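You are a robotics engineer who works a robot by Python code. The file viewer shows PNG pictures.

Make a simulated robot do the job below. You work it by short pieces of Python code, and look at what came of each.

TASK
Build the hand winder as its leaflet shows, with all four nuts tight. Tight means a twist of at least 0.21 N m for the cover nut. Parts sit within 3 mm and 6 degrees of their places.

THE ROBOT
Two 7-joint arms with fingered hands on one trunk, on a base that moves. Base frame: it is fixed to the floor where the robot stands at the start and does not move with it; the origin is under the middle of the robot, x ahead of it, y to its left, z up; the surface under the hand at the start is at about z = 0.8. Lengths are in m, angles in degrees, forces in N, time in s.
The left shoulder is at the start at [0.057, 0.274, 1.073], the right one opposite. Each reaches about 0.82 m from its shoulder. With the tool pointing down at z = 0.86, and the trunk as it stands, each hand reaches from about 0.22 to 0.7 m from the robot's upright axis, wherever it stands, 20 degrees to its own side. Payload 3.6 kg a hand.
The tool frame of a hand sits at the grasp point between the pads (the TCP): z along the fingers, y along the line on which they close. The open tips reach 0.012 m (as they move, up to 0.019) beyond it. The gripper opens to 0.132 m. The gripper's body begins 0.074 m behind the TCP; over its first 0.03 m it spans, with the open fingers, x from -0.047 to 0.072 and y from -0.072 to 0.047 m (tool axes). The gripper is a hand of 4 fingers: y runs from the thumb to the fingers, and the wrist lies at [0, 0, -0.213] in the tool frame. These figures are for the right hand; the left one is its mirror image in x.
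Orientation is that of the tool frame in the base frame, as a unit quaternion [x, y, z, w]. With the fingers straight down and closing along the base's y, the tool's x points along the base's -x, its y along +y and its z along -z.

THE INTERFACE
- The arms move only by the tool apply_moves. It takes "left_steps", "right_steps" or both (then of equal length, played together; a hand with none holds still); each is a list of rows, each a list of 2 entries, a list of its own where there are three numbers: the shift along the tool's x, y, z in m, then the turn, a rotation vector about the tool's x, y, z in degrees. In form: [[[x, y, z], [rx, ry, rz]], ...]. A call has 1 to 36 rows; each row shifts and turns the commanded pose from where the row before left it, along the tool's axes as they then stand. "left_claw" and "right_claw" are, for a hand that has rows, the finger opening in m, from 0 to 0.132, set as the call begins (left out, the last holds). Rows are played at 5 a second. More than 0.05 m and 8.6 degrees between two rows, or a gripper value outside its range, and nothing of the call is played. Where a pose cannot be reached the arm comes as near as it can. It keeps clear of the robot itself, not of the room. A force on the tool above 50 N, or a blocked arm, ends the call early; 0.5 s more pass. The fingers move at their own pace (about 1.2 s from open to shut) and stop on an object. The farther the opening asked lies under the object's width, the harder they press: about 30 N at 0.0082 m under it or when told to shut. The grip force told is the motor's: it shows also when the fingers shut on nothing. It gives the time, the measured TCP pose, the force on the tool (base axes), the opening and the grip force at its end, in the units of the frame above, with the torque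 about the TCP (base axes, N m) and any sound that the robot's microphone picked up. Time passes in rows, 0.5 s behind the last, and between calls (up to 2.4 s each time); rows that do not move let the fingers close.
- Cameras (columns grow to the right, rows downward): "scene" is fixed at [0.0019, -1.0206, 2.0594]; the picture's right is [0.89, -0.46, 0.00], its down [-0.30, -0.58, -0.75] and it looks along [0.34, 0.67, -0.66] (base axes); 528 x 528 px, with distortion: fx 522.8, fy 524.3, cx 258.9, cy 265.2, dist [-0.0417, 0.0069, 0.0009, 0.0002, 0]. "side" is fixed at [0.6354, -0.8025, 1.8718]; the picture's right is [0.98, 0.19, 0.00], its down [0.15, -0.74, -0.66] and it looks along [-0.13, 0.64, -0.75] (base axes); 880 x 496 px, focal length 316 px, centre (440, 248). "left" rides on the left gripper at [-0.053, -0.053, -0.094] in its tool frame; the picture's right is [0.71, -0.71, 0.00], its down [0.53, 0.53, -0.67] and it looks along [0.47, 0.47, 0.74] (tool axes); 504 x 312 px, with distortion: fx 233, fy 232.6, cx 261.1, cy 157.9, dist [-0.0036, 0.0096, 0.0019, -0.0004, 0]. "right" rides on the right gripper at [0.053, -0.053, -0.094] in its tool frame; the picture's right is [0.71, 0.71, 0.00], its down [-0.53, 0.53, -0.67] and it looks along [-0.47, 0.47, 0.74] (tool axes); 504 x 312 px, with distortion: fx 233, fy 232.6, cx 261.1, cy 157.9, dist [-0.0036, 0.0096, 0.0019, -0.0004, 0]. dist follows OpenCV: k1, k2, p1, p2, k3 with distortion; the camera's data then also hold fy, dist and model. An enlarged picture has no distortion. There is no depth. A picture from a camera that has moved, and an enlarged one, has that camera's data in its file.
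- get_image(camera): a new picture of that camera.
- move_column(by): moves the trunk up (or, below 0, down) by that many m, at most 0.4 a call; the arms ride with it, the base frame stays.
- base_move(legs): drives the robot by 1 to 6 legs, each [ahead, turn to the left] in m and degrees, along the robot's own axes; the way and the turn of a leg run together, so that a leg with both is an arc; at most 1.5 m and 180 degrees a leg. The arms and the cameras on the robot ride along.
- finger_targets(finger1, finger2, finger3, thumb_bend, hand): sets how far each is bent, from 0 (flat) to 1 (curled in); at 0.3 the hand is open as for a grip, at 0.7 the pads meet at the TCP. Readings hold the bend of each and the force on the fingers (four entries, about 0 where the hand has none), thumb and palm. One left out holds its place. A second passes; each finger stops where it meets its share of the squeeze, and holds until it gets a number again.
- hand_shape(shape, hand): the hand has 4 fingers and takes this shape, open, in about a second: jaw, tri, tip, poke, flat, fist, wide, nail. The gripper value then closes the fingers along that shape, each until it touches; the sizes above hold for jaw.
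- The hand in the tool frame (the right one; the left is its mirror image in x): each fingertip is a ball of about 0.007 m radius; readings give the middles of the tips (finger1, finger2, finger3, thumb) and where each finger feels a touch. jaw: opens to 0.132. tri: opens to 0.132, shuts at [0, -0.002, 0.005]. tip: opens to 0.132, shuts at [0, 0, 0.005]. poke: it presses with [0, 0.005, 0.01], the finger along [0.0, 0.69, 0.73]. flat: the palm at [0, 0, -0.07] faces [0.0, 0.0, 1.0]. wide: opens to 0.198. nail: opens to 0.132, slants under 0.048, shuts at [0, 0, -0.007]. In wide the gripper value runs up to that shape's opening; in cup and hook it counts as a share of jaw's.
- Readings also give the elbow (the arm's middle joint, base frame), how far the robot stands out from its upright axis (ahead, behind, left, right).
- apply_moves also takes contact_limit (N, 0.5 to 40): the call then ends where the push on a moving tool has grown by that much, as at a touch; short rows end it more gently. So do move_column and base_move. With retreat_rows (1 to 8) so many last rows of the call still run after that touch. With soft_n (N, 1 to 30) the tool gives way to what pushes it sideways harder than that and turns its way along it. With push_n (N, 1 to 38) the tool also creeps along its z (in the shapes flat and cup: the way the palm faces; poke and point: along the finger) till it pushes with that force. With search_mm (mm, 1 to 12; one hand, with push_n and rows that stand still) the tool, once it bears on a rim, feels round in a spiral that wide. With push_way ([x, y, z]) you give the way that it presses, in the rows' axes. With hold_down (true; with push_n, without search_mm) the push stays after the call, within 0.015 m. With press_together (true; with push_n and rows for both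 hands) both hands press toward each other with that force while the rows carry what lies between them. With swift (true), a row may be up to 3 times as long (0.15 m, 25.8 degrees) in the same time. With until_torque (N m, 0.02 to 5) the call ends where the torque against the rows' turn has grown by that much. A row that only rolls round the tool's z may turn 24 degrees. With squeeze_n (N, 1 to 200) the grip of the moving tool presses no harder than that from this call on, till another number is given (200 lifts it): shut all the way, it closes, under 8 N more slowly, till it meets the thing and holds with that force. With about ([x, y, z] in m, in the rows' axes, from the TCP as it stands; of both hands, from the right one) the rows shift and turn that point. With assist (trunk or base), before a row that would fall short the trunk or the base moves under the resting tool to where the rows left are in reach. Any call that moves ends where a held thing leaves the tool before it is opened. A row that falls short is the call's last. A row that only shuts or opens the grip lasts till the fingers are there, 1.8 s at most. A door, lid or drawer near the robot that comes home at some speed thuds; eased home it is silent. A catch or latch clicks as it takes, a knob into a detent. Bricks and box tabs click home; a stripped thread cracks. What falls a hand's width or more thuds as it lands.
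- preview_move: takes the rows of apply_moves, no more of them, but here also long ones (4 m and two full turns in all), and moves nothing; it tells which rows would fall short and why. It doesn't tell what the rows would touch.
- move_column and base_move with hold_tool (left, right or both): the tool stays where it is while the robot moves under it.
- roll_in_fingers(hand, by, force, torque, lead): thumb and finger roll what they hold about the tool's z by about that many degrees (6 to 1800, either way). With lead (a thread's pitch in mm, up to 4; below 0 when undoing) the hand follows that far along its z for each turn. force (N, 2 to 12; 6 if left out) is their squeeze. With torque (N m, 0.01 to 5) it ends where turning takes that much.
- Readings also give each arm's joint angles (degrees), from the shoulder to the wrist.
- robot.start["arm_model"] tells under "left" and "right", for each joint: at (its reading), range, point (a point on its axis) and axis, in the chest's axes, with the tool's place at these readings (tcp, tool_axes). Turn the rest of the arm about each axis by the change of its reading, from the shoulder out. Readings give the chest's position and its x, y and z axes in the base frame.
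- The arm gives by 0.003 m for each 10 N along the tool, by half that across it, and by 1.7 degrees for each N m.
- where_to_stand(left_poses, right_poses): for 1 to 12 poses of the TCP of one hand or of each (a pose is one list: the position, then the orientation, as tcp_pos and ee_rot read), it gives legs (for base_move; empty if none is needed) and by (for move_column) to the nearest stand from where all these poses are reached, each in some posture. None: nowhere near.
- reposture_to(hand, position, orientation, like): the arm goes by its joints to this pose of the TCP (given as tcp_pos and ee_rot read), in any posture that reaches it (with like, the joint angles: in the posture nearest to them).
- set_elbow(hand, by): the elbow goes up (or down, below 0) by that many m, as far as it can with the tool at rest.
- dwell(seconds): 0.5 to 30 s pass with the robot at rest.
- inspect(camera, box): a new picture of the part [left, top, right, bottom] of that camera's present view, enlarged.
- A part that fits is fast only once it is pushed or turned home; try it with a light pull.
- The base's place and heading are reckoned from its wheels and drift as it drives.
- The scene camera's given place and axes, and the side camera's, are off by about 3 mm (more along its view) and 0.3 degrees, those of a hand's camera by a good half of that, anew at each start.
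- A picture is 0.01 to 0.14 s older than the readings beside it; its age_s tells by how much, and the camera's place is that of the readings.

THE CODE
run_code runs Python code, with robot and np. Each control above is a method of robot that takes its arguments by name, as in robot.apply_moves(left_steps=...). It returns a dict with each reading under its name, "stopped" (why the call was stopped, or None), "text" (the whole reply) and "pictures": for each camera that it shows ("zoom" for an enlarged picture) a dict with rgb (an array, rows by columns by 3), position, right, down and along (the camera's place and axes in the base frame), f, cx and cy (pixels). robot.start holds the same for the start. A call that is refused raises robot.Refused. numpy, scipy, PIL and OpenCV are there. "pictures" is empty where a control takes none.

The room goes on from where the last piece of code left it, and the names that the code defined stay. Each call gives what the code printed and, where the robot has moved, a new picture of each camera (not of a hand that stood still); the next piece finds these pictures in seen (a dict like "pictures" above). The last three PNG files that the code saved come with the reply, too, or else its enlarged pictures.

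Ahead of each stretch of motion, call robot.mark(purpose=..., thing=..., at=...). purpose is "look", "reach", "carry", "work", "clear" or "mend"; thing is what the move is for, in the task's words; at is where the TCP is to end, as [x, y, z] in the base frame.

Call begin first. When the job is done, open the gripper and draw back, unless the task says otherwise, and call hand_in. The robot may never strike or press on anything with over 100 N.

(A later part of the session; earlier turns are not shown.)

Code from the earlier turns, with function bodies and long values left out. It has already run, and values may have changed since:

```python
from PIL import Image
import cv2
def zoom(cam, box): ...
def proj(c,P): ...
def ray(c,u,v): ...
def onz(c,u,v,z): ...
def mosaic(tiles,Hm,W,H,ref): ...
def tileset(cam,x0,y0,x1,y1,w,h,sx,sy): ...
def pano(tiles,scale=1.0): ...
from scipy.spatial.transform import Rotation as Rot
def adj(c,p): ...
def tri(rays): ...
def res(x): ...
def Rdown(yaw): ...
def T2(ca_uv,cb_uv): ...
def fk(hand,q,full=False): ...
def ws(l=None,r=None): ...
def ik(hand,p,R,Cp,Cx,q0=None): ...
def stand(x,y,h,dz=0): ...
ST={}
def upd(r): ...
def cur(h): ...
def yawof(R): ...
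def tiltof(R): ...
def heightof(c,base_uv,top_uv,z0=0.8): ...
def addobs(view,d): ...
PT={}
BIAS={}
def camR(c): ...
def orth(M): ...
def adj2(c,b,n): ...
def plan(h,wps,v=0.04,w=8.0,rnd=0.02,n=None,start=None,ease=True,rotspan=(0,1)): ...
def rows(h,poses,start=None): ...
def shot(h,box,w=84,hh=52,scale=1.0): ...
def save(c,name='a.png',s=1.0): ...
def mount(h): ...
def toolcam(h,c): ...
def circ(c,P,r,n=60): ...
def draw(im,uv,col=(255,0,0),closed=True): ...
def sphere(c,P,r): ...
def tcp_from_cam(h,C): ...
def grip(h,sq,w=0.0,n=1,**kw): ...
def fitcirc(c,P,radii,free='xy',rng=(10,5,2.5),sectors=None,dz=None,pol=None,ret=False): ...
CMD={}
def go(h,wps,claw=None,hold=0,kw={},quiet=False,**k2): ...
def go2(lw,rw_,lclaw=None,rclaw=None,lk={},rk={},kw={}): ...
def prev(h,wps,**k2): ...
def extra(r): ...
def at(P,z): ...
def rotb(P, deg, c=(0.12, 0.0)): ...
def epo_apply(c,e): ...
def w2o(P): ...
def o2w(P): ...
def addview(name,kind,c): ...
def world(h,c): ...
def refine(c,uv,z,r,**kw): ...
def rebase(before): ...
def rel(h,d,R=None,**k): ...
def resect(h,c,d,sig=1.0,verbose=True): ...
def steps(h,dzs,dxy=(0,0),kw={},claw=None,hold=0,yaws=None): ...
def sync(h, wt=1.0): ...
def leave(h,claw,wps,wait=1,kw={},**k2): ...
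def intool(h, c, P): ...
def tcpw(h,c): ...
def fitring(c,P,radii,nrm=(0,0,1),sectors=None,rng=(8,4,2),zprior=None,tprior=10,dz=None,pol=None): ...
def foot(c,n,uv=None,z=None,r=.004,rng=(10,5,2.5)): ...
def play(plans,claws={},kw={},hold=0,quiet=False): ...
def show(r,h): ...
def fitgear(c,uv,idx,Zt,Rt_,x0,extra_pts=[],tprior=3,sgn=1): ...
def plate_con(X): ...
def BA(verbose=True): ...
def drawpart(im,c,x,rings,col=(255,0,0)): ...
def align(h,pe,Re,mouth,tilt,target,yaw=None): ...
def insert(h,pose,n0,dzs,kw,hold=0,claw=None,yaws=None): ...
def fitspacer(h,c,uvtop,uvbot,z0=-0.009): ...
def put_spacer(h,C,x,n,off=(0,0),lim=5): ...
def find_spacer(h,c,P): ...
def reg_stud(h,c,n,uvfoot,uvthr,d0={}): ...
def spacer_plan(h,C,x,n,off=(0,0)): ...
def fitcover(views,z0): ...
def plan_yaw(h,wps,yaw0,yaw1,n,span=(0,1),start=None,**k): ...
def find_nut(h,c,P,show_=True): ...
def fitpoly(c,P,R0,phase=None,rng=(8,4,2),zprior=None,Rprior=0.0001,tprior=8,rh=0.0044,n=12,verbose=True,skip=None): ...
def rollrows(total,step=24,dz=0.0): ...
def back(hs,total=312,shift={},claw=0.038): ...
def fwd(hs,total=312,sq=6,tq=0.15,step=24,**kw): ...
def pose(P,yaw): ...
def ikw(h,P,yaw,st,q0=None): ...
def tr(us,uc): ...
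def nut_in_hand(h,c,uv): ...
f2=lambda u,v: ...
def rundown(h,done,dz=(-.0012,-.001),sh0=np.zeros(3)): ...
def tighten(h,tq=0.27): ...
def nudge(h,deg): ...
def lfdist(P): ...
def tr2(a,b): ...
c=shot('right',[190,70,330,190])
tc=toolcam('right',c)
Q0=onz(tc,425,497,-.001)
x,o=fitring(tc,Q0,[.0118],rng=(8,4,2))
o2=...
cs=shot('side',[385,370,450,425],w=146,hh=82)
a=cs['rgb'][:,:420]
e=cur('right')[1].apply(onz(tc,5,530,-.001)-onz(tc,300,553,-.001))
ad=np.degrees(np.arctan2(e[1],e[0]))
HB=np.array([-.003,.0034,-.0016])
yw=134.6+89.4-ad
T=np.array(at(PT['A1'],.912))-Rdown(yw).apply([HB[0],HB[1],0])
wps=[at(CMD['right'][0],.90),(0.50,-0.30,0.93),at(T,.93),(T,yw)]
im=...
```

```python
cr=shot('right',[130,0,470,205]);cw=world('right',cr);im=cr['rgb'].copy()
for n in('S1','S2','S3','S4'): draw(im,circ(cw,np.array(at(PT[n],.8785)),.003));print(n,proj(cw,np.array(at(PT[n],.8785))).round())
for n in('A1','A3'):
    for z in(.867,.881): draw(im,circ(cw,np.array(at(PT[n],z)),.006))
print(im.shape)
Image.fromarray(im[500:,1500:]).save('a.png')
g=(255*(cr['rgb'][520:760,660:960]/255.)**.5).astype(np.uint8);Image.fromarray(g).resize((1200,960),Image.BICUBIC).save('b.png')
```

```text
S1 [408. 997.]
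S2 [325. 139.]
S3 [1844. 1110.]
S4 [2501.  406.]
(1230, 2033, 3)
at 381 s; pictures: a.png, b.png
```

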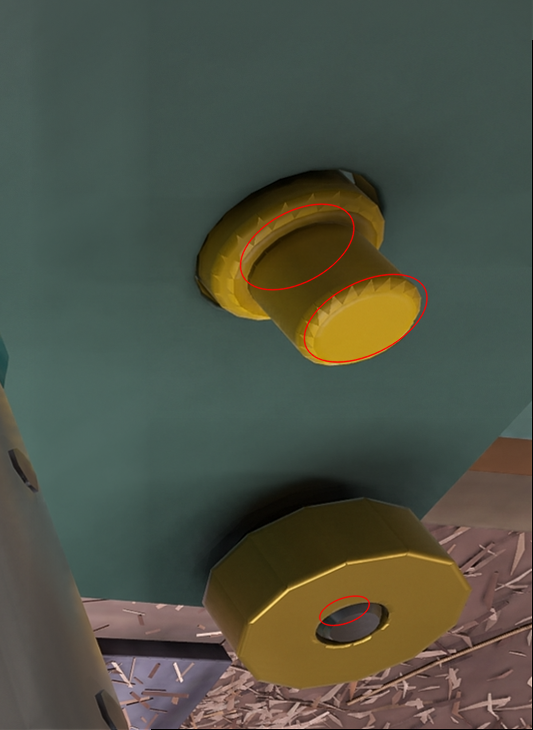

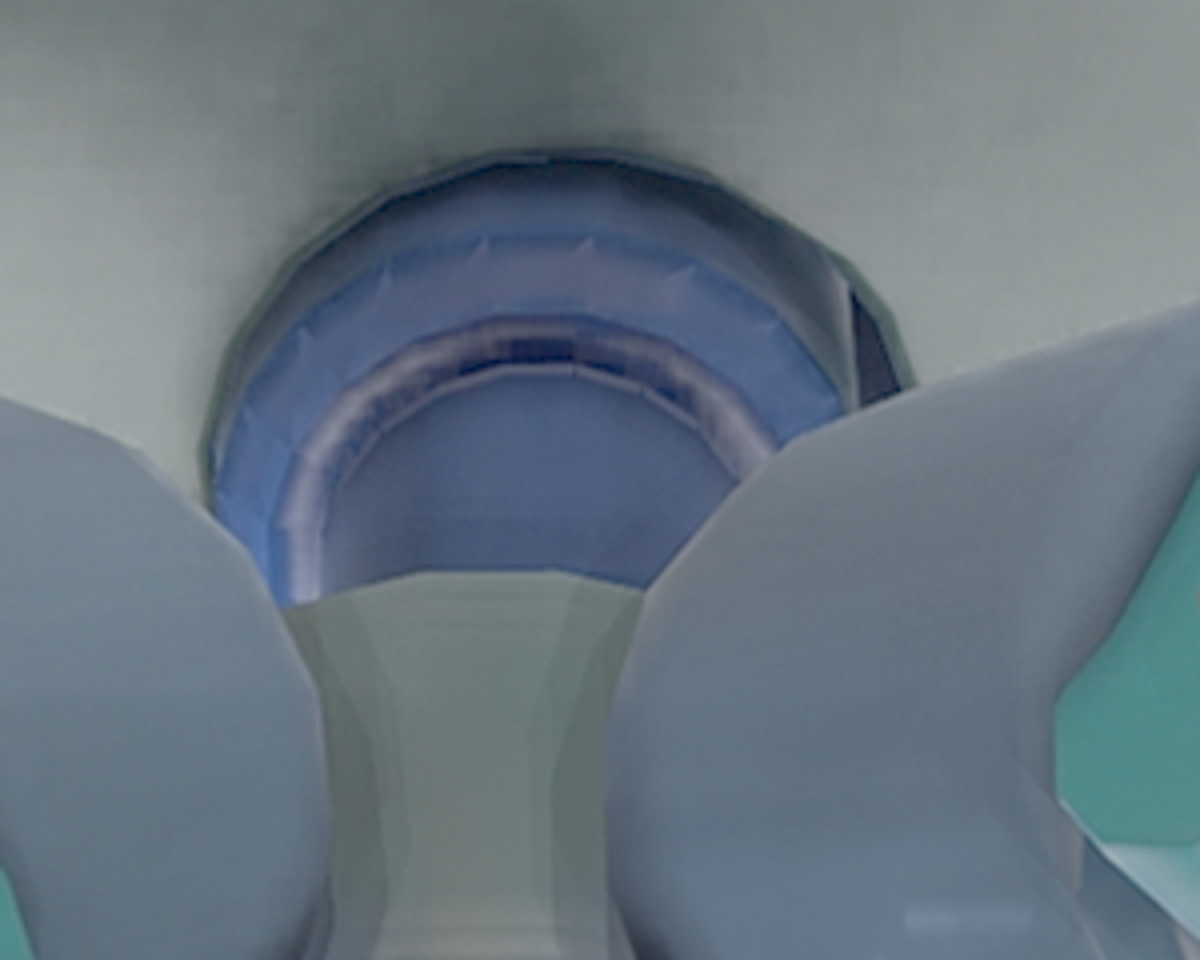

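```python
Cr=resect('right',cr,{tuple(at(PT['S2'],.8785)):(293,141),tuple(at(PT['S1'],.8785)):(390,1014),tuple(at(PT['A3'],.881)):(1865,822),tuple(at(PT['S3'],.8782)):(1852,1122),tuple(at(PT['A1'],.867)):(795.5,660)},1.5)
pe,Re=tcp_from_cam('right',Cr);print(pe,yawof(Re),tiltof(Re))
print('stub seen at',onz(Cr,795.5,660,.867),PT['A1'])
tc=toolcam('right',cr)
x,o=fitring(tc,HB,[.0119],rng=(6,3,2))
for L in(.0205,.022,.0235):
    x2,o2=fitring(tc,x[:3],[.0119,.0119,.0119],nrm=(x[3],x[4],1),dz=[0,.0062,L],sectors=[None,[(78,102)],[(80,108)]],rng=(10,5,2))
# same model on the free crank (picture before the grip)
im=cr['rgb'].copy()
for u in o2: draw(im,u)
Image.fromarray(im[600:1050,560:1010]).resize((900,900)).save('a.png')
print(cr['tips'])
```

```text
resect [-0.8 -1.8 -2.5] [-0.09 -0.24 -0.17] res [-0.2  0.4  0.5 -1.4  1.5  2.7 -2.9 -1.4  0.5 -0.5]
[ 0.4867 -0.0387  0.9092] 140.64240440348578 [0.2597 0.1756]
stub seen at [ 0.4829 -0.0408  0.867 ] [ 0.483  -0.0408  0.8471]
ring [-1.7  1.9 -3.8] tilt [ 5.4 -2. ] inl 0.69
ring [-1.7  1.9 -3.8] tilt [ 5.3 -2.1] inl 0.73
ring [-3.6  3.1 -1. ] tilt [ 4.3 -0.3] inl 0.64
ring [-4.5  3.9  0.4] tilt [3.3 1.5] inl 0.76
[[ 0.0135 -0.0007  0.0051]
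 [-0.0003  0.0168  0.0044]
 [-0.0174  0.0001  0.0049]
 [ 0.0001 -0.0142  0.0038]]
at 381 s; pictures: a.png
```

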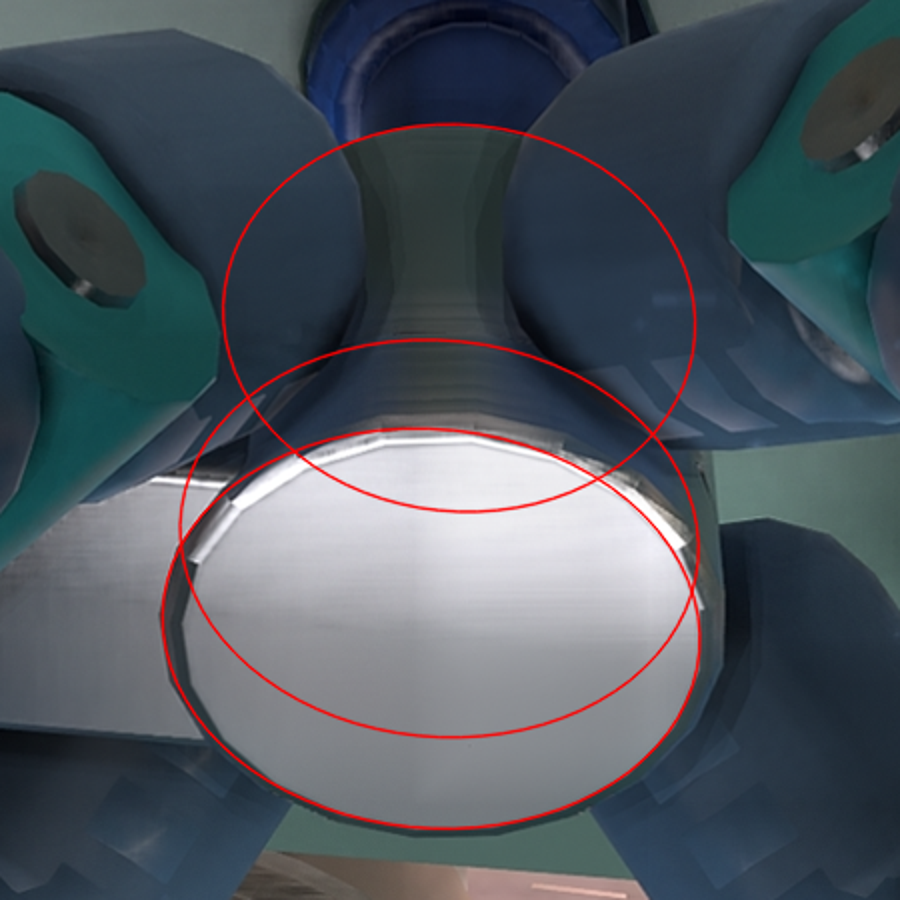

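```python
tcA=toolcam('right',c)   # same crop as the pre-grip picture
u_=np.array([-1,1,0])/np.sqrt(2);w_=np.array([1,1,0])/np.sqrt(2)
def hubfit(t,l,r_,far,apex,zt,zb):
    A=onz(t,*l,zt);B=onz(t,*r_,zt);R=np.linalg.norm(A-B)/2;F=onz(t,*far,zt);top=np.array([(F@u_-R),((A+B)/2)@w_]);N=onz(t,*apex,zb);bot=np.array([N@u_+R,N@w_])
    print('R %.2f'%(R*1e3),'top(u,w)',(top*1e3).round(2),'bot',(bot*1e3).round(2),'tilt u %.1f'%np.degrees((bot[0]-top[0])/(zb-zt)));return top,bot
for zt in(-.0015,-.0003):
    print(zt);hubfit(tcA,(292,445),(577,445),(435,553),(433,194),zt,.0206)
    hubfit(tcA,(282,497),(565,497),(423,603),(421,246),zt,.0205)
    top,bot=hubfit(tc,(640,912),(921,912),(780,1018),(781,662.5),zt,.0205)
```

```text
-0.0015
R 11.92 top(u,w) [-1.5   1.18] bot [-1.24  1.18] tilt u 0.7
R 12.23 top(u,w) [4.52 0.24] bot [4.33 0.08] tilt u -0.5
R 12.13 top(u,w) [4.07 0.13] bot [3.89 0.23] tilt u -0.5
-0.0003
R 12.08 top(u,w) [-0.54  1.19] bot [-1.08  1.18] tilt u -1.5
R 12.39 top(u,w) [5.57 0.24] bot [4.49 0.08] tilt u -3.0
R 12.28 top(u,w) [5.11 0.13] bot [4.05 0.23] tilt u -2.9
at 381 s; pictures: none, as the robot has not moved
```

```python
mouth=.0030*u_+.0002*w_+[0,0,.0192]
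print('d',((pe+Re.apply(mouth)-at(PT['A1'],.881))*1e3).round(1))
a=align('right',pe,Re,mouth,(0,0),at(PT['A1'],0.884));print(a[0],CMD['right'][0])
r=insert('right',a,2,[-.0015]*4+[-.002]*3+[-.003]*2,dict(contact_limit=4))
c=shot('right',[190,70,330,190]);g=(255*(c['rgb']/255.)**.6).astype(np.uint8);Image.fromarray(g).save('a.png')
```

```text
d [0.8 1.7 9. ]
[ 0.4867 -0.0418  0.906 ] [ 0.4874 -0.0401  0.912 ]
right t 383.8  p [ 0.4858 -0.04    0.8886] yaw 140.8 tilt [-0.12 -0.32] F [-0.5, 0.1, -0.4] M [0.04, -0.01, 0.03] w 0.0203 gf 9.9
   tips [[13.5, -0.7, 5.1], [-0.5, 17.1, 4.8], [-17.4, 0.1, 4.9], [0.1, -14.2, 3.8]] ff [6.3, 9.0, 10.4, 0.0, 8.8, 0.0] q [91.6, 42.5, -68.7, 118.7, -83.7, 91.9, 53.2]
   meas-cmd mm [-0.9  1.8  0.6]
  >> right_touch: [[0.0095, 0.001, 0.0046], [-0.0005, 0.0129, 0.0037], [-0.0122, -0.0004, 0.0035], [-0.0005, -0.0109, 0.0034]]
at 384 s; pictures: scene, right, side, a.png
```

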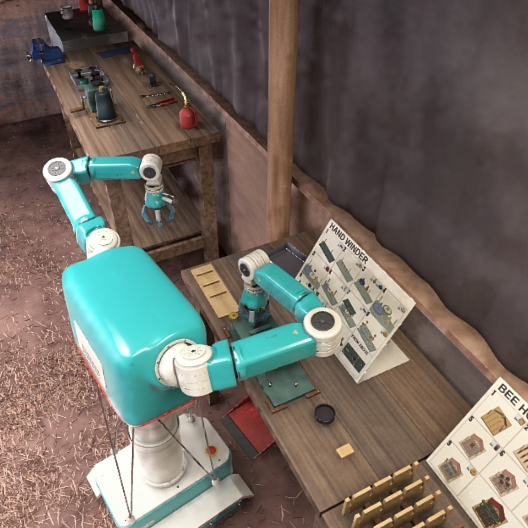

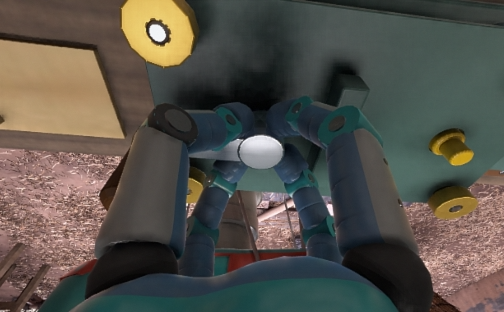

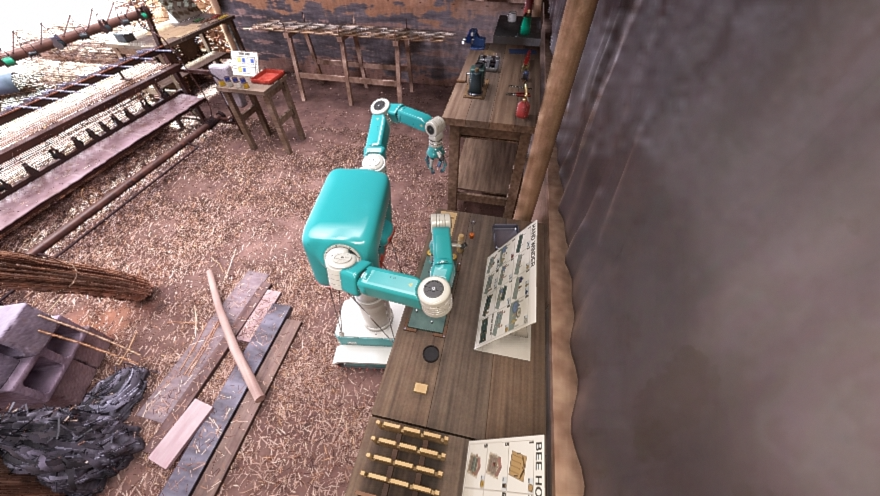

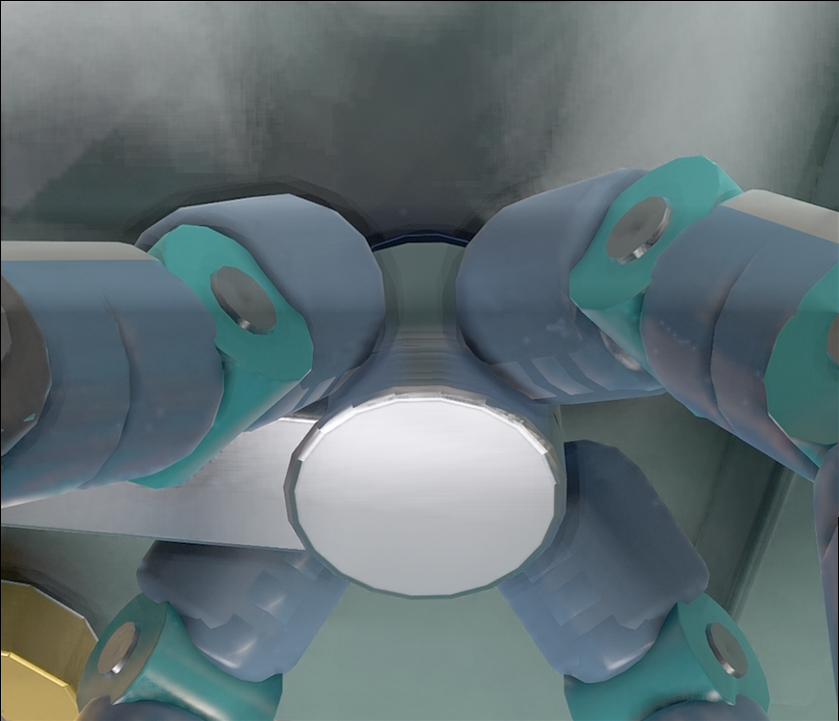

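```python
robot.mark(purpose='work',thing='press the crank home',at=at(cur('right')[0],.886))
r=steps('right',[-.001]*7,kw=dict(contact_limit=10))
c=shot('right',[190,70,330,190]);g=(255*(c['rgb']/255.)**.6).astype(np.uint8);Image.fromarray(g).save('a.png')
```

```text
right t 385.6 STOPPED p [ 0.4861 -0.0398  0.8882] yaw 140.8 tilt [-0.11  0.04] F [-1.6, 0.9, 3.1] M [-0.02, 0.01, 0.0] w 0.0204 gf 10.2
   tips [[13.5, -0.7, 5.1], [-0.5, 17.0, 4.5], [-17.1, 0.2, 4.0], [0.1, -14.2, 3.8]] ff [6.5, 9.3, 11.4, 0.1, 8.1, 0.0] q [91.5, 42.6, -68.6, 118.8, -83.9, 91.7, 53.1]
   meas-cmd mm [-0.6  2.   7.2]
  >> right_touch: [[0.0104, 0.0008, 0.0038], [-0.0008, 0.0145, 0.0039], [-0.0127, 0.0012, 0.0036], [-0.0009, -0.0111, 0.0035]]
  >> heard: snap
  >> stopped in row 7 (right hand): the force on the tool changed by as much as was asked; the commanded pose now lies on the row's line, as far along as the tool got
at 386 s; pictures: scene, side, a.png
```

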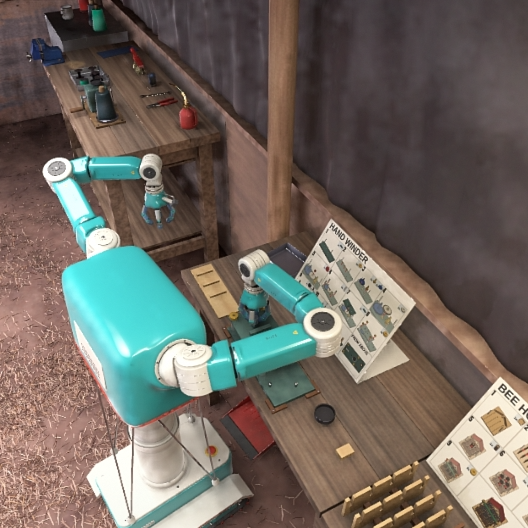

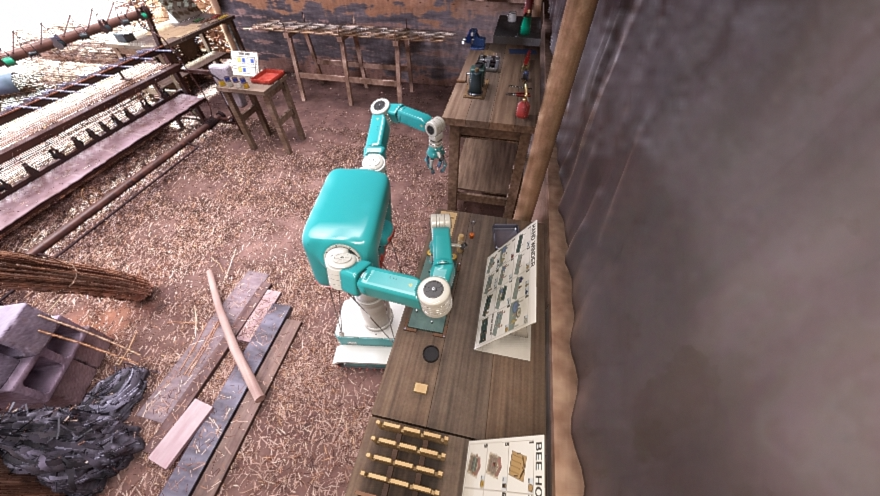

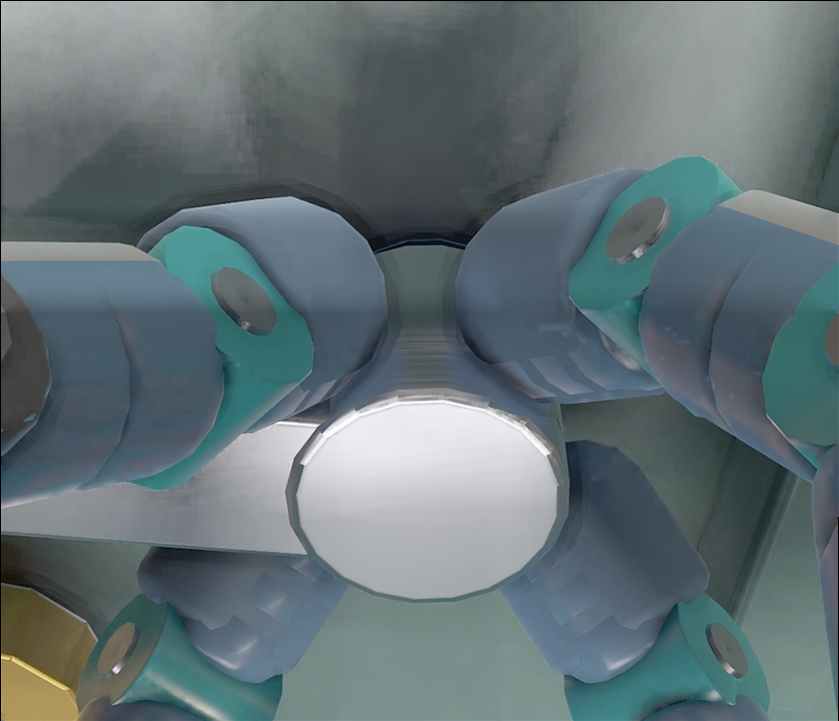

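```python
CMD['right']=(cur('right')[0],Rdown(yawof(cur('right')[1])));y0=yawof(CMD['right'][1])
D=np.array([0.5224,-0.3864,0.8253]);PT['drum']=D
pr=plan_yaw('right',[at(CMD['right'][0],.93),(0.50,-0.22,0.925),at(D,.895),at(D,.850)],y0,180,15,span=(0.25,0.9),rnd=0.03)
t=robot.preview_move(right_steps=rows('right',pr,CMD['right']))['text'];print(t.split('\n')[0])
print([p.round(3).tolist() for p,R in pr])
if t.startswith('every'):
    robot.mark(purpose='reach',thing='drum',at=at(D,.8245))
    r=play({'right':[CMD['right']]+pr},{'right':0.038})
    c=shot('right',[160,20,360,200]);pw,Rw=tcpw('right',c);tc=toolcam('right',c);Q=Rw.inv().apply(D-pw);print('pred',Q)
    im=(255*(c['rgb']/255.)**.6).astype(np.uint8);draw(im,circ(tc,Q,.0275));draw(im,circ(tc,Q+[0,0,.014],.0275),(0,255,0));Image.fromarray(im).save('a.png')
    cs=shot('side',[405,240,475,310],w=146,hh=82);a_=cs['rgb'][:,:450];Image.fromarray(a_).resize((a_.shape[1]*2,a_.shape[0]*2),Image.BICUBIC).save('side.png')
```

```text
every row is in reach
[[0.486, -0.04, 0.899], [0.486, -0.045, 0.919], [0.489, -0.074, 0.929], [0.491, -0.106, 0.928], [0.494, -0.138, 0.927], [0.496, -0.17, 0.926], [0.499, -0.202, 0.925], [0.502, -0.233, 0.922], [0.506, -0.265, 0.917], [0.51, -0.296, 0.911], [0.514, -0.327, 0.906], [0.519, -0.359, 0.9], [0.522, -0.383, 0.882], [0.522, -0.386, 0.861], [0.522, -0.386, 0.85]]
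right t 390.0  p [ 0.5215 -0.3877  0.8478] yaw -180.0 tilt [-0.34 -0.11] F [0.2, 0.2, -0.2] M [0.0, -0.02, 0.01] w 0.0373 gf 0.0
   tips [[25.4, -0.3, 5.0], [-0.3, 25.9, 5.9], [-25.6, 0.5, 5.3], [0.1, -25.8, 5.2]] ff [0.0, 0.0, 0.0, 0.0, 0.0, 0.0] q [55.8, 105.0, -57.9, 126.0, -81.3, 75.2, -44.3]
   meas-cmd mm [-0.9 -1.3 -2.2]
pred [ 0.0016 -0.001   0.0228]
at 390 s; pictures: scene, right, side, a.png, side.png
```

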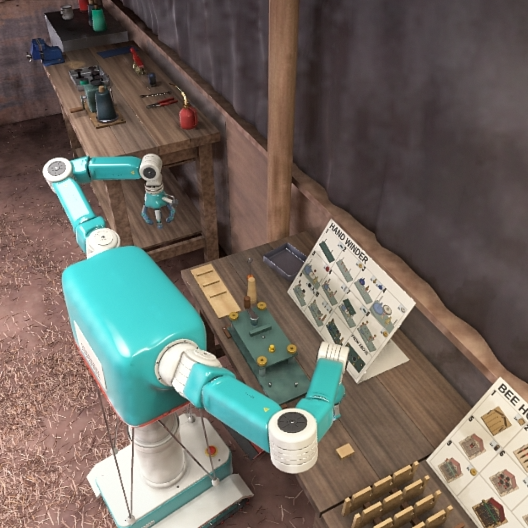

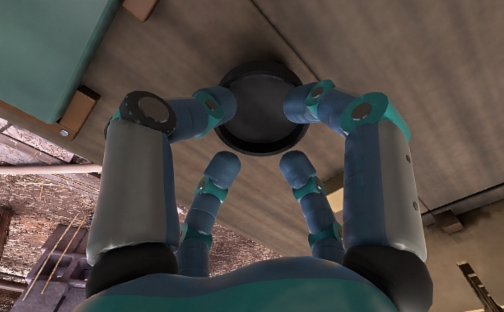

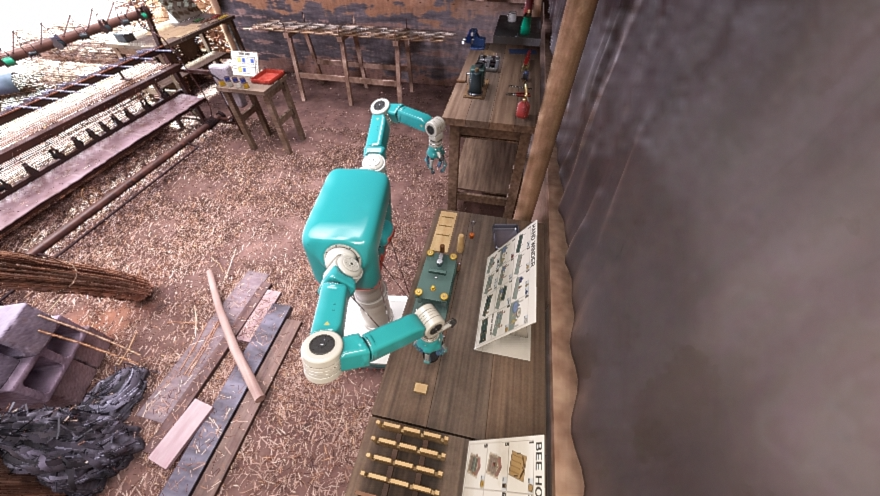

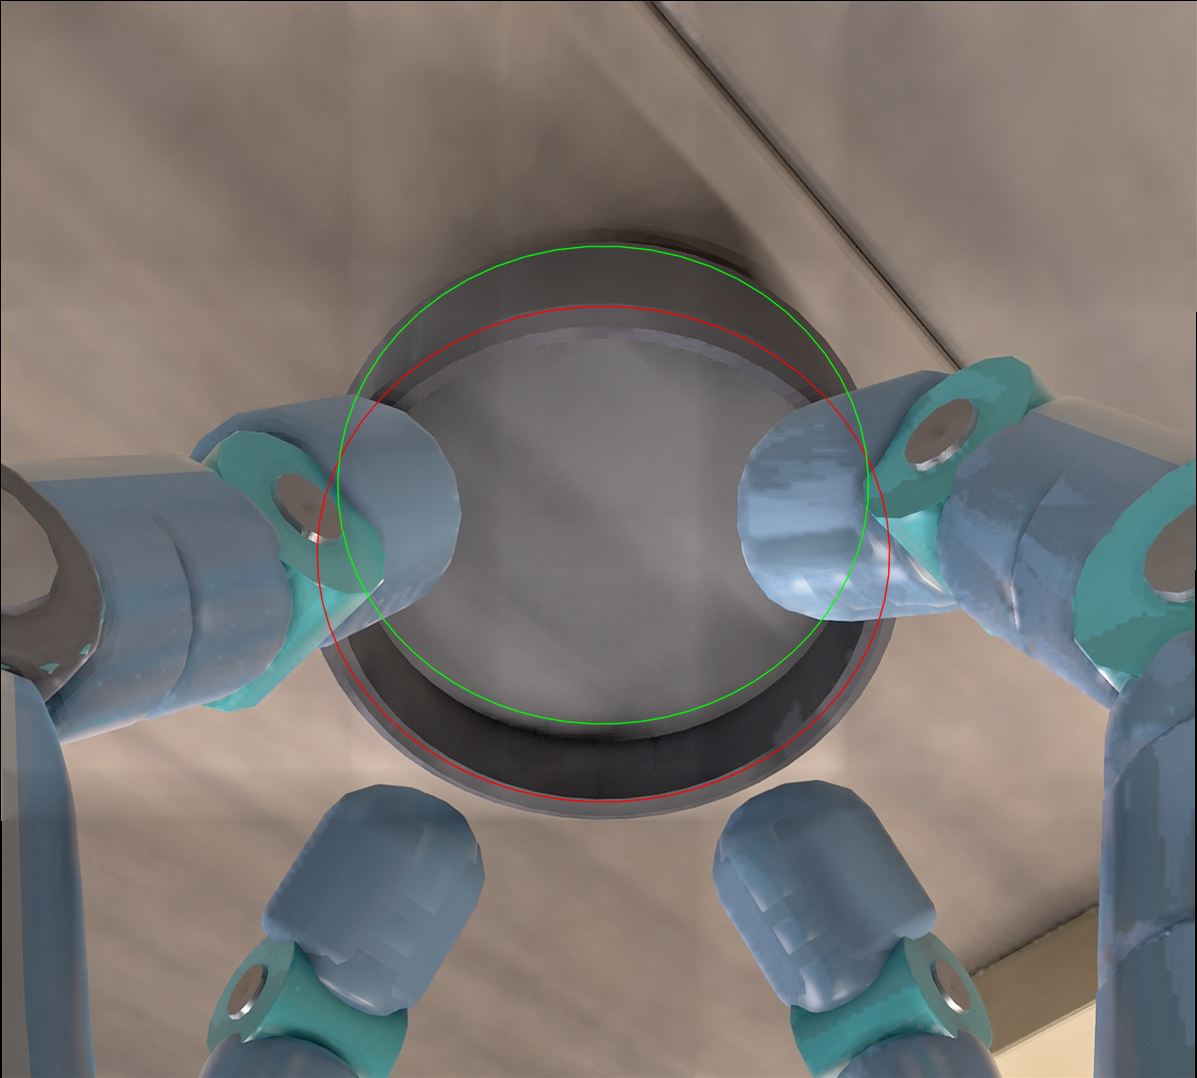

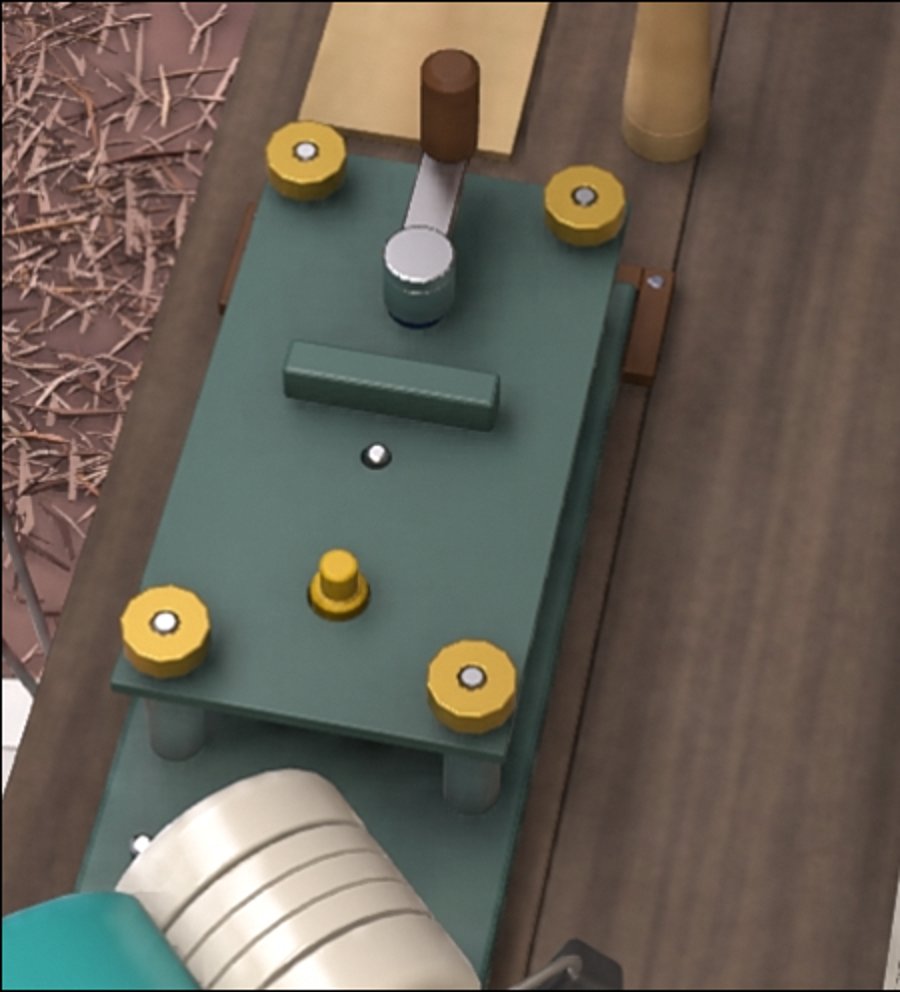

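```python
Qd,rr=fitcirc(tc,Q+[-.0006,.0006,0],[.0286,.0260],'xyr',rng=(8,4,2),sectors=[[(55,125),(215,325)],[(55,125),(215,325)]])
d=Rw.apply(Qd);print(d)
p0=CMD['right'][0];tg=p0+[d[0],d[1],d[2]-0.0012]
pl=[CMD['right']]+plan('right',[(tg,None)],start=CMD['right'],n=3)
r=play({'right':pl},{'right':0.076},dict(contact_limit=4))
c=shot('right',[160,40,360,215]);tc=toolcam('right',c)
Qd2,rr2=fitcirc(tc,np.array([0,0,-.001]),rr,'xyz',rng=(12,6,3))
im=(255*(c['rgb']/255.)**.6).astype(np.uint8);draw(im,circ(tc,Qd2,rr[0]));draw(im,circ(tc,Qd2,rr[1]));Image.fromarray(im).save('a.png')
```

```text
fit [ 0.0007 -0.0002  0.0228] [0.029  0.0259] inl 1.00 65
[ 0.0006  0.0001 -0.0228]
right t 392.2  p [ 0.522  -0.3885  0.824 ] yaw -180.0 tilt [-0.34 -0.11] F [-0.2, 0.2, -0.6] M [0.02, 0.01, -0.01] w 0.0755 gf 0.0
   tips [[45.4, -0.6, 4.9], [0.0, 44.2, 5.8], [-44.5, 0.1, 5.9], [0.1, -45.3, 5.0]] ff [0.1, 0.1, 0.0, 0.0, 0.1, 0.0] q [53.3, 103.3, -59.4, 125.6, -84.5, 72.6, -43.6]
   meas-cmd mm [-1.  -2.2 -2. ]
fit [-0.0004 -0.0009 -0.0011] [0.029  0.0259] inl 0.96 139
at 392 s; pictures: scene, right, side, a.png
```

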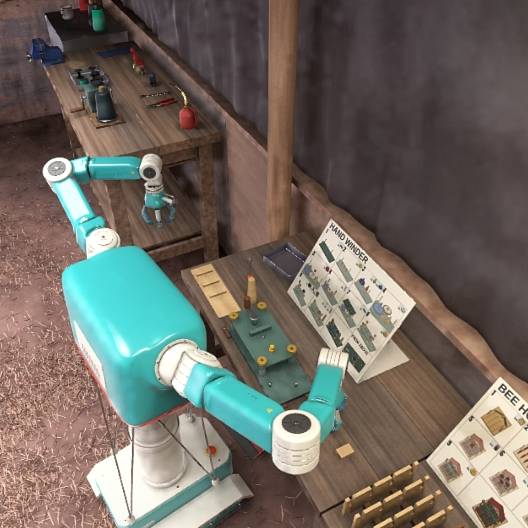

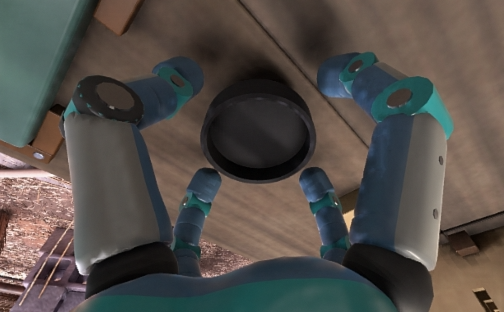

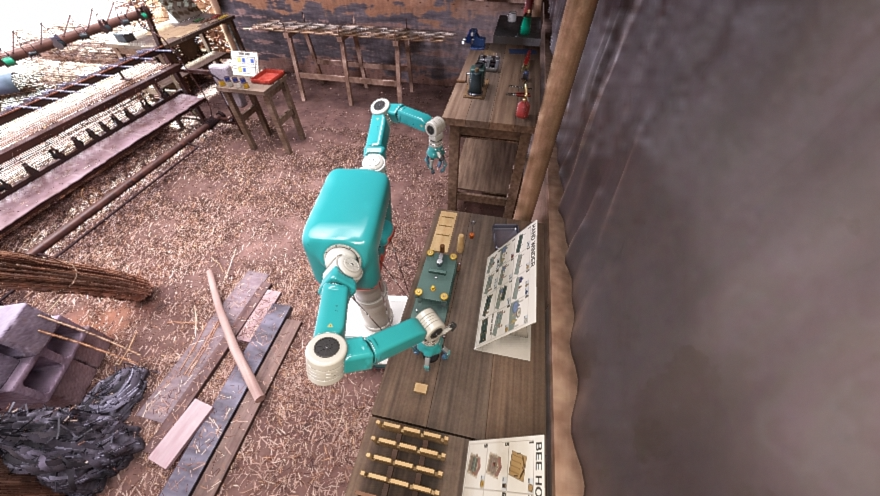

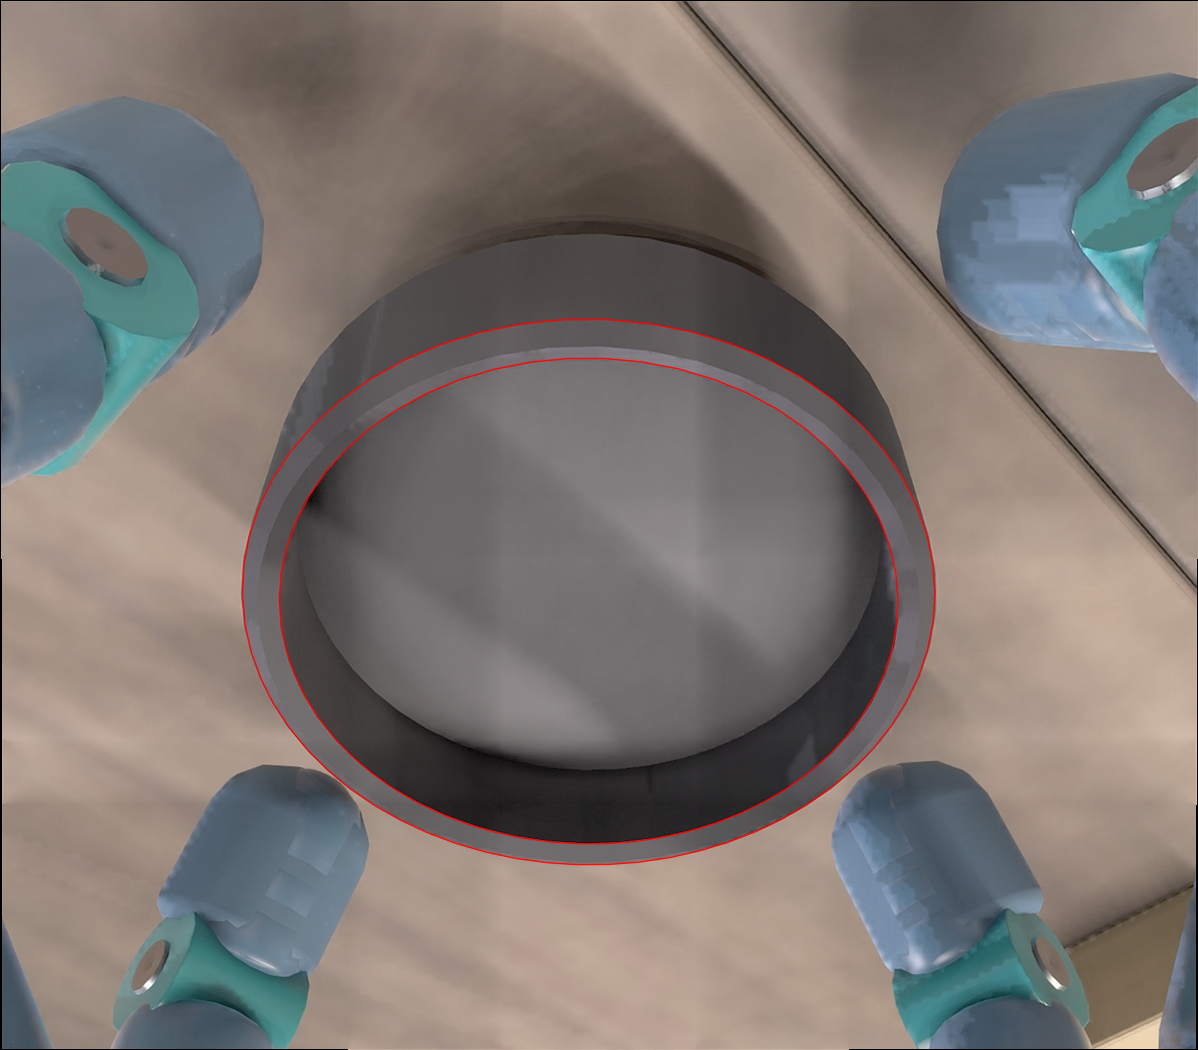

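```python
r=grip('right',10,n=2)
c=shot('right',[160,40,360,215]);tc=toolcam('right',c)
xd,o=fitring(tc,Qd2,rr,rng=(12,6,3));print(ST['right_width'])
ok=np.degrees(np.linalg.norm(xd[3:]))<5 and ST['right_width']>0.045
CMD['right']=(cur('right')[0]+[0,0,.0005],CMD['right'][1])
T=np.array(at(PT['A3'],.9185))-Rdown(180).apply([xd[0],xd[1],0])
wps=[at(CMD['right'][0],.885),(0.495,-0.24,0.932),at(T,.932),(T,180)]
if ok and prev('right',wps,rnd=0.03):
    robot.mark(purpose='carry',thing='drum',at=at(T,.893))
    r=go('right',wps,rnd=0.03,v=0.035)
    cr=shot('right',[60,0,470,215]);cw=world('right',cr);im=(255*(cr['rgb']/255.)**.7).astype(np.uint8)
    for n in('S1','S2','S3','S4'): draw(im,circ(cw,np.array(at(PT[n],.8785)),.003));print(n,proj(cw,np.array(at(PT[n],.8785))).round())
    for n,z in(('A2',.867),('P1',.825),('P2',.825)): draw(im,circ(cw,np.array(at(PT[n],z)),.003));print(n,proj(cw,np.array(at(PT[n],z))).round())
    for z in(.867,.881): draw(im,circ(cw,np.array(at(PT['A3'],z)),.006))
    print(im.shape);Image.fromarray(im).resize((im.shape[1]*2//3,im.shape[0]*2//3),Image.LANCZOS).save('a.png')
```

```text
right t 393.9  p [ 0.5226 -0.3884  0.8254] yaw -180.0 tilt [-0.23 -0.11] F [0.1, 0.3, 2.2] M [-0.01, 0.0, 0.02] w 0.0502 gf 10.0
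   tips [[31.4, 0.7, 5.4], [0.4, 32.0, 5.3], [-31.1, 0.3, 4.3], [-0.2, -31.1, 5.0]] ff [8.3, 8.9, 8.5, 0.1, 8.8, 0.0] q [53.4, 103.3, -59.4, 125.7, -84.5, 72.6, -43.5]
  >> left_mean force: [-0.06, 0.3, -0.12]
  >> right_mean force: [-0.14, 0.06, 0.51]
  >> right_touch: [[0.0288, 0.0001, 0.0062], [0.0002, 0.0285, 0.0061], [-0.0266, 0.0002, 0.006], [0.0, -0.0277, 0.0063]]
ring [ 0.4  0.2 -0.9] tilt [-0.5  0.8] inl 0.84
0.0502
every row is in reach
right t 396.4  p [ 0.483  -0.157   0.9167] yaw 179.9 tilt [-0.34 -0.23] F [0.8, -0.5, 0.0] M [-0.01, -0.02, 0.01] w 0.0504 gf 10.6
   tips [[31.4, 0.7, 5.4], [0.4, 32.0, 5.3], [-31.1, 0.3, 4.3], [-0.2, -31.1, 5.0]] ff [8.3, 9.1, 8.4, 0.1, 8.8, 0.0] q [83.7, 64.6, -58.4, 132.1, -77.6, 95.4, 5.3]
   meas-cmd mm [ 1.7  0.5 -1.8]
  >> right_touch: [[0.0287, 0.0003, 0.0047], [0.0003, 0.028, 0.0063], [-0.0264, -0.0008, 0.0066], [-0.0003, -0.0283, 0.0059]]
S1 [-996. -411.]
S2 [-1086. -3125.]
S3 [1106. 1019.]
S4 [1750.  550.]
A2 [801. 234.]
P1 [1322.  931.]
P2 [1749.  829.]
(1288, 2444, 3)
at 396 s; pictures: scene, right, side, a.png
```

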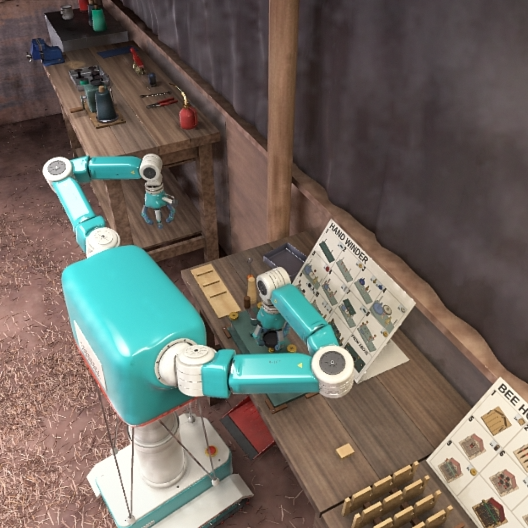

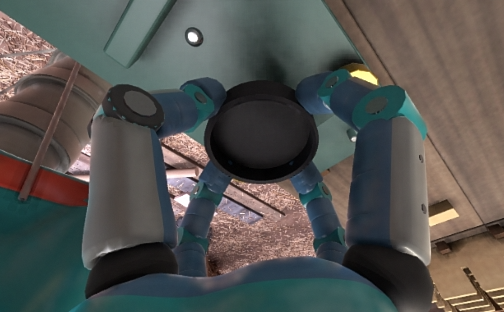

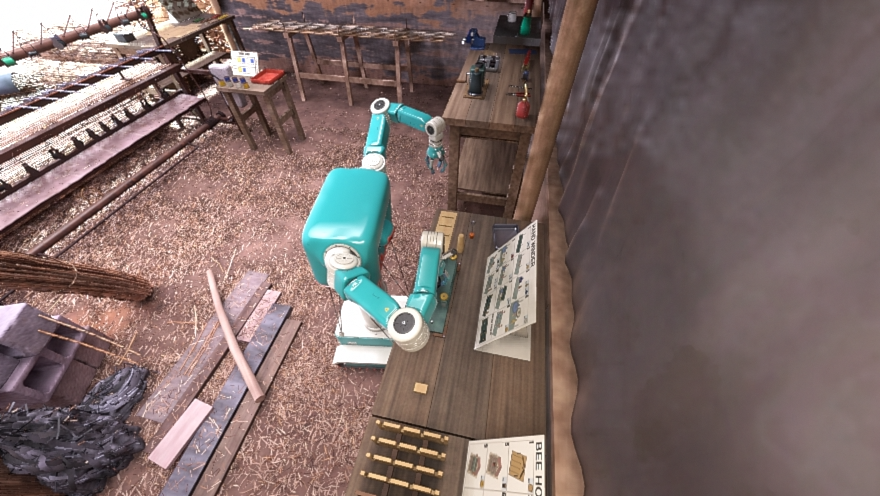

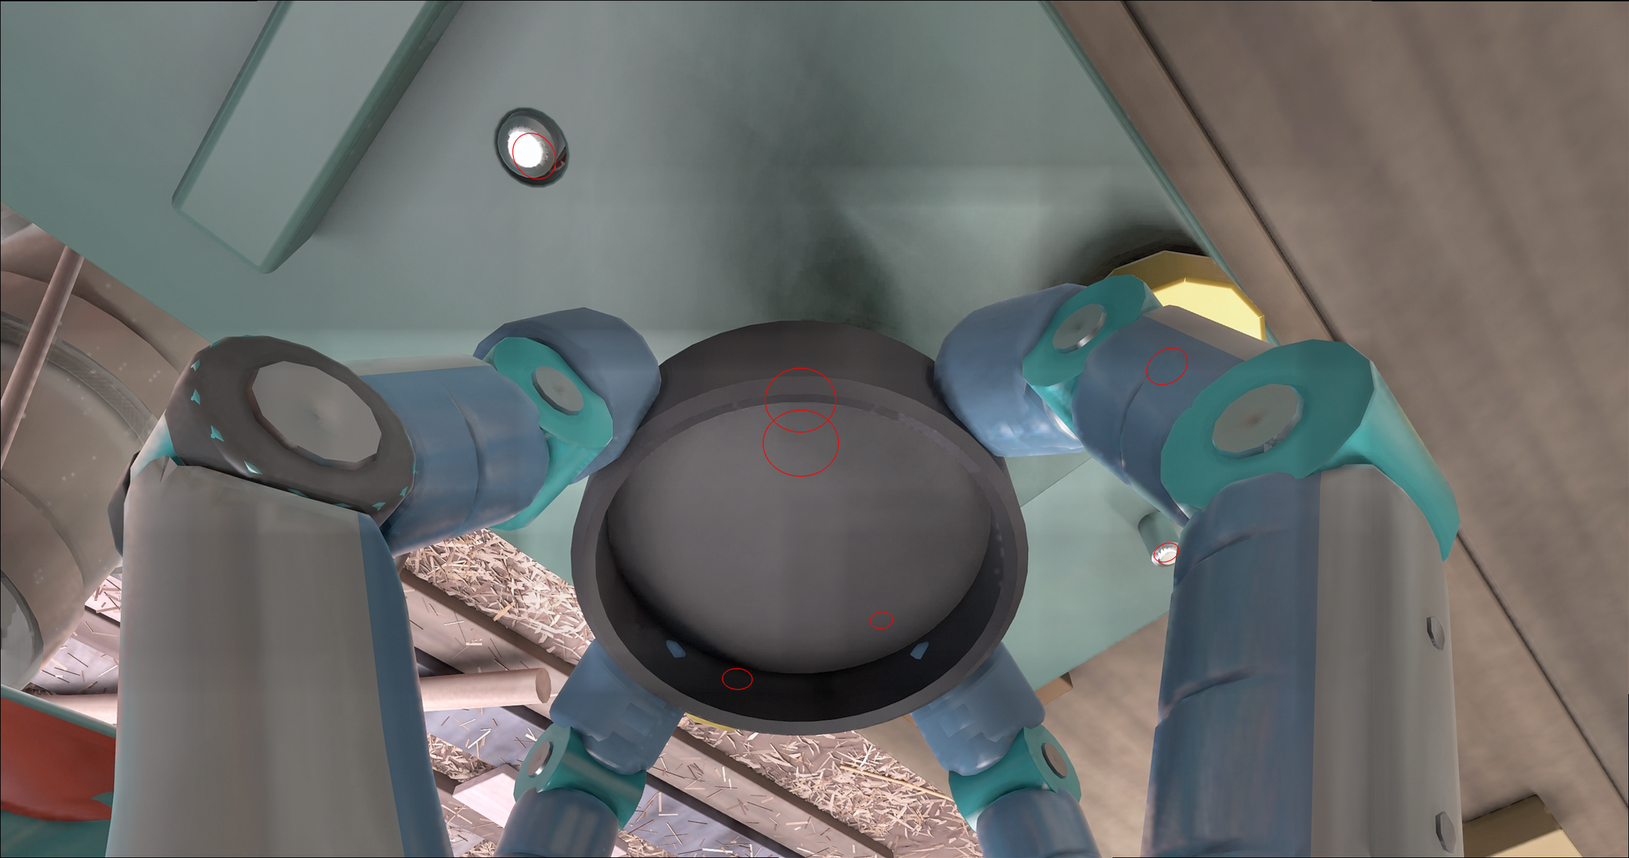

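```python
Cr=resect('right',cr,{tuple(at(PT['A2'],.866)):(793.5,225),tuple(at(PT['P2'],.825)):(1747,830.5)},1.5)
pe,Re=tcp_from_cam('right',Cr);print(pe,yawof(Re),tiltof(Re))
tc=toolcam('right',cr);xd,o=fitring(tc,xd[:3],rr,rng=(6,3,2))
xd2,o=fitring(tc,xd[:3],[rr[0],rr[1],rr[0]],nrm=(xd[3],xd[4],1),dz=[0,0,.0145],sectors=[None,None,[(60,120)]],rng=(6,3,2))
mouth=xd[:3]+Rot.from_rotvec([-xd[4],xd[3],0]).apply([0,0,.0266]);print(mouth)
print('d',((pe+Re.apply(mouth)-at(PT['A3'],.881))*1e3).round(1))
cc=shot('scene',[240,310,310,375],w=88,hh=88);C_=adj2(cc,BIAS['scene'],np.zeros(6));im=(255*(cc['rgb']/255.)**.6).astype(np.uint8);im=cv2.resize(im,None,fx=2.5,fy=2.5,interpolation=cv2.INTER_CUBIC)
for n in('S3','S4'): draw(im,circ(C_,np.array(at(PT[n],.8785)),.003)*2.5+.75)
draw(im,circ(C_,np.array(at(PT['A3'],.881)),.006)*2.5+.75);draw(im,circ(C_,pe+Re.apply(xd[:3]),.029)*2.5+.75,(0,255,0));Image.fromarray(im).save('a.png')
```

```text
resect [-0.1 -0.9 -0.7] [ 0.03 -0.02  0.08] res [ 0.2  0.4 -0.1 -0.6]
[ 0.4825 -0.1567  0.9167] 179.96503578886507 [-0.233  -0.1822]
ring [ 0.1  0.7 -0.6] tilt [-0.1 -0.1] inl 0.96
ring [ 0.1  0.7 -0.6] tilt [-0.1 -0.1] inl 0.95
[0.0001 0.0006 0.026 ]
d [0.7 0.3 9.8]
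at 396 s; pictures: a.png
```

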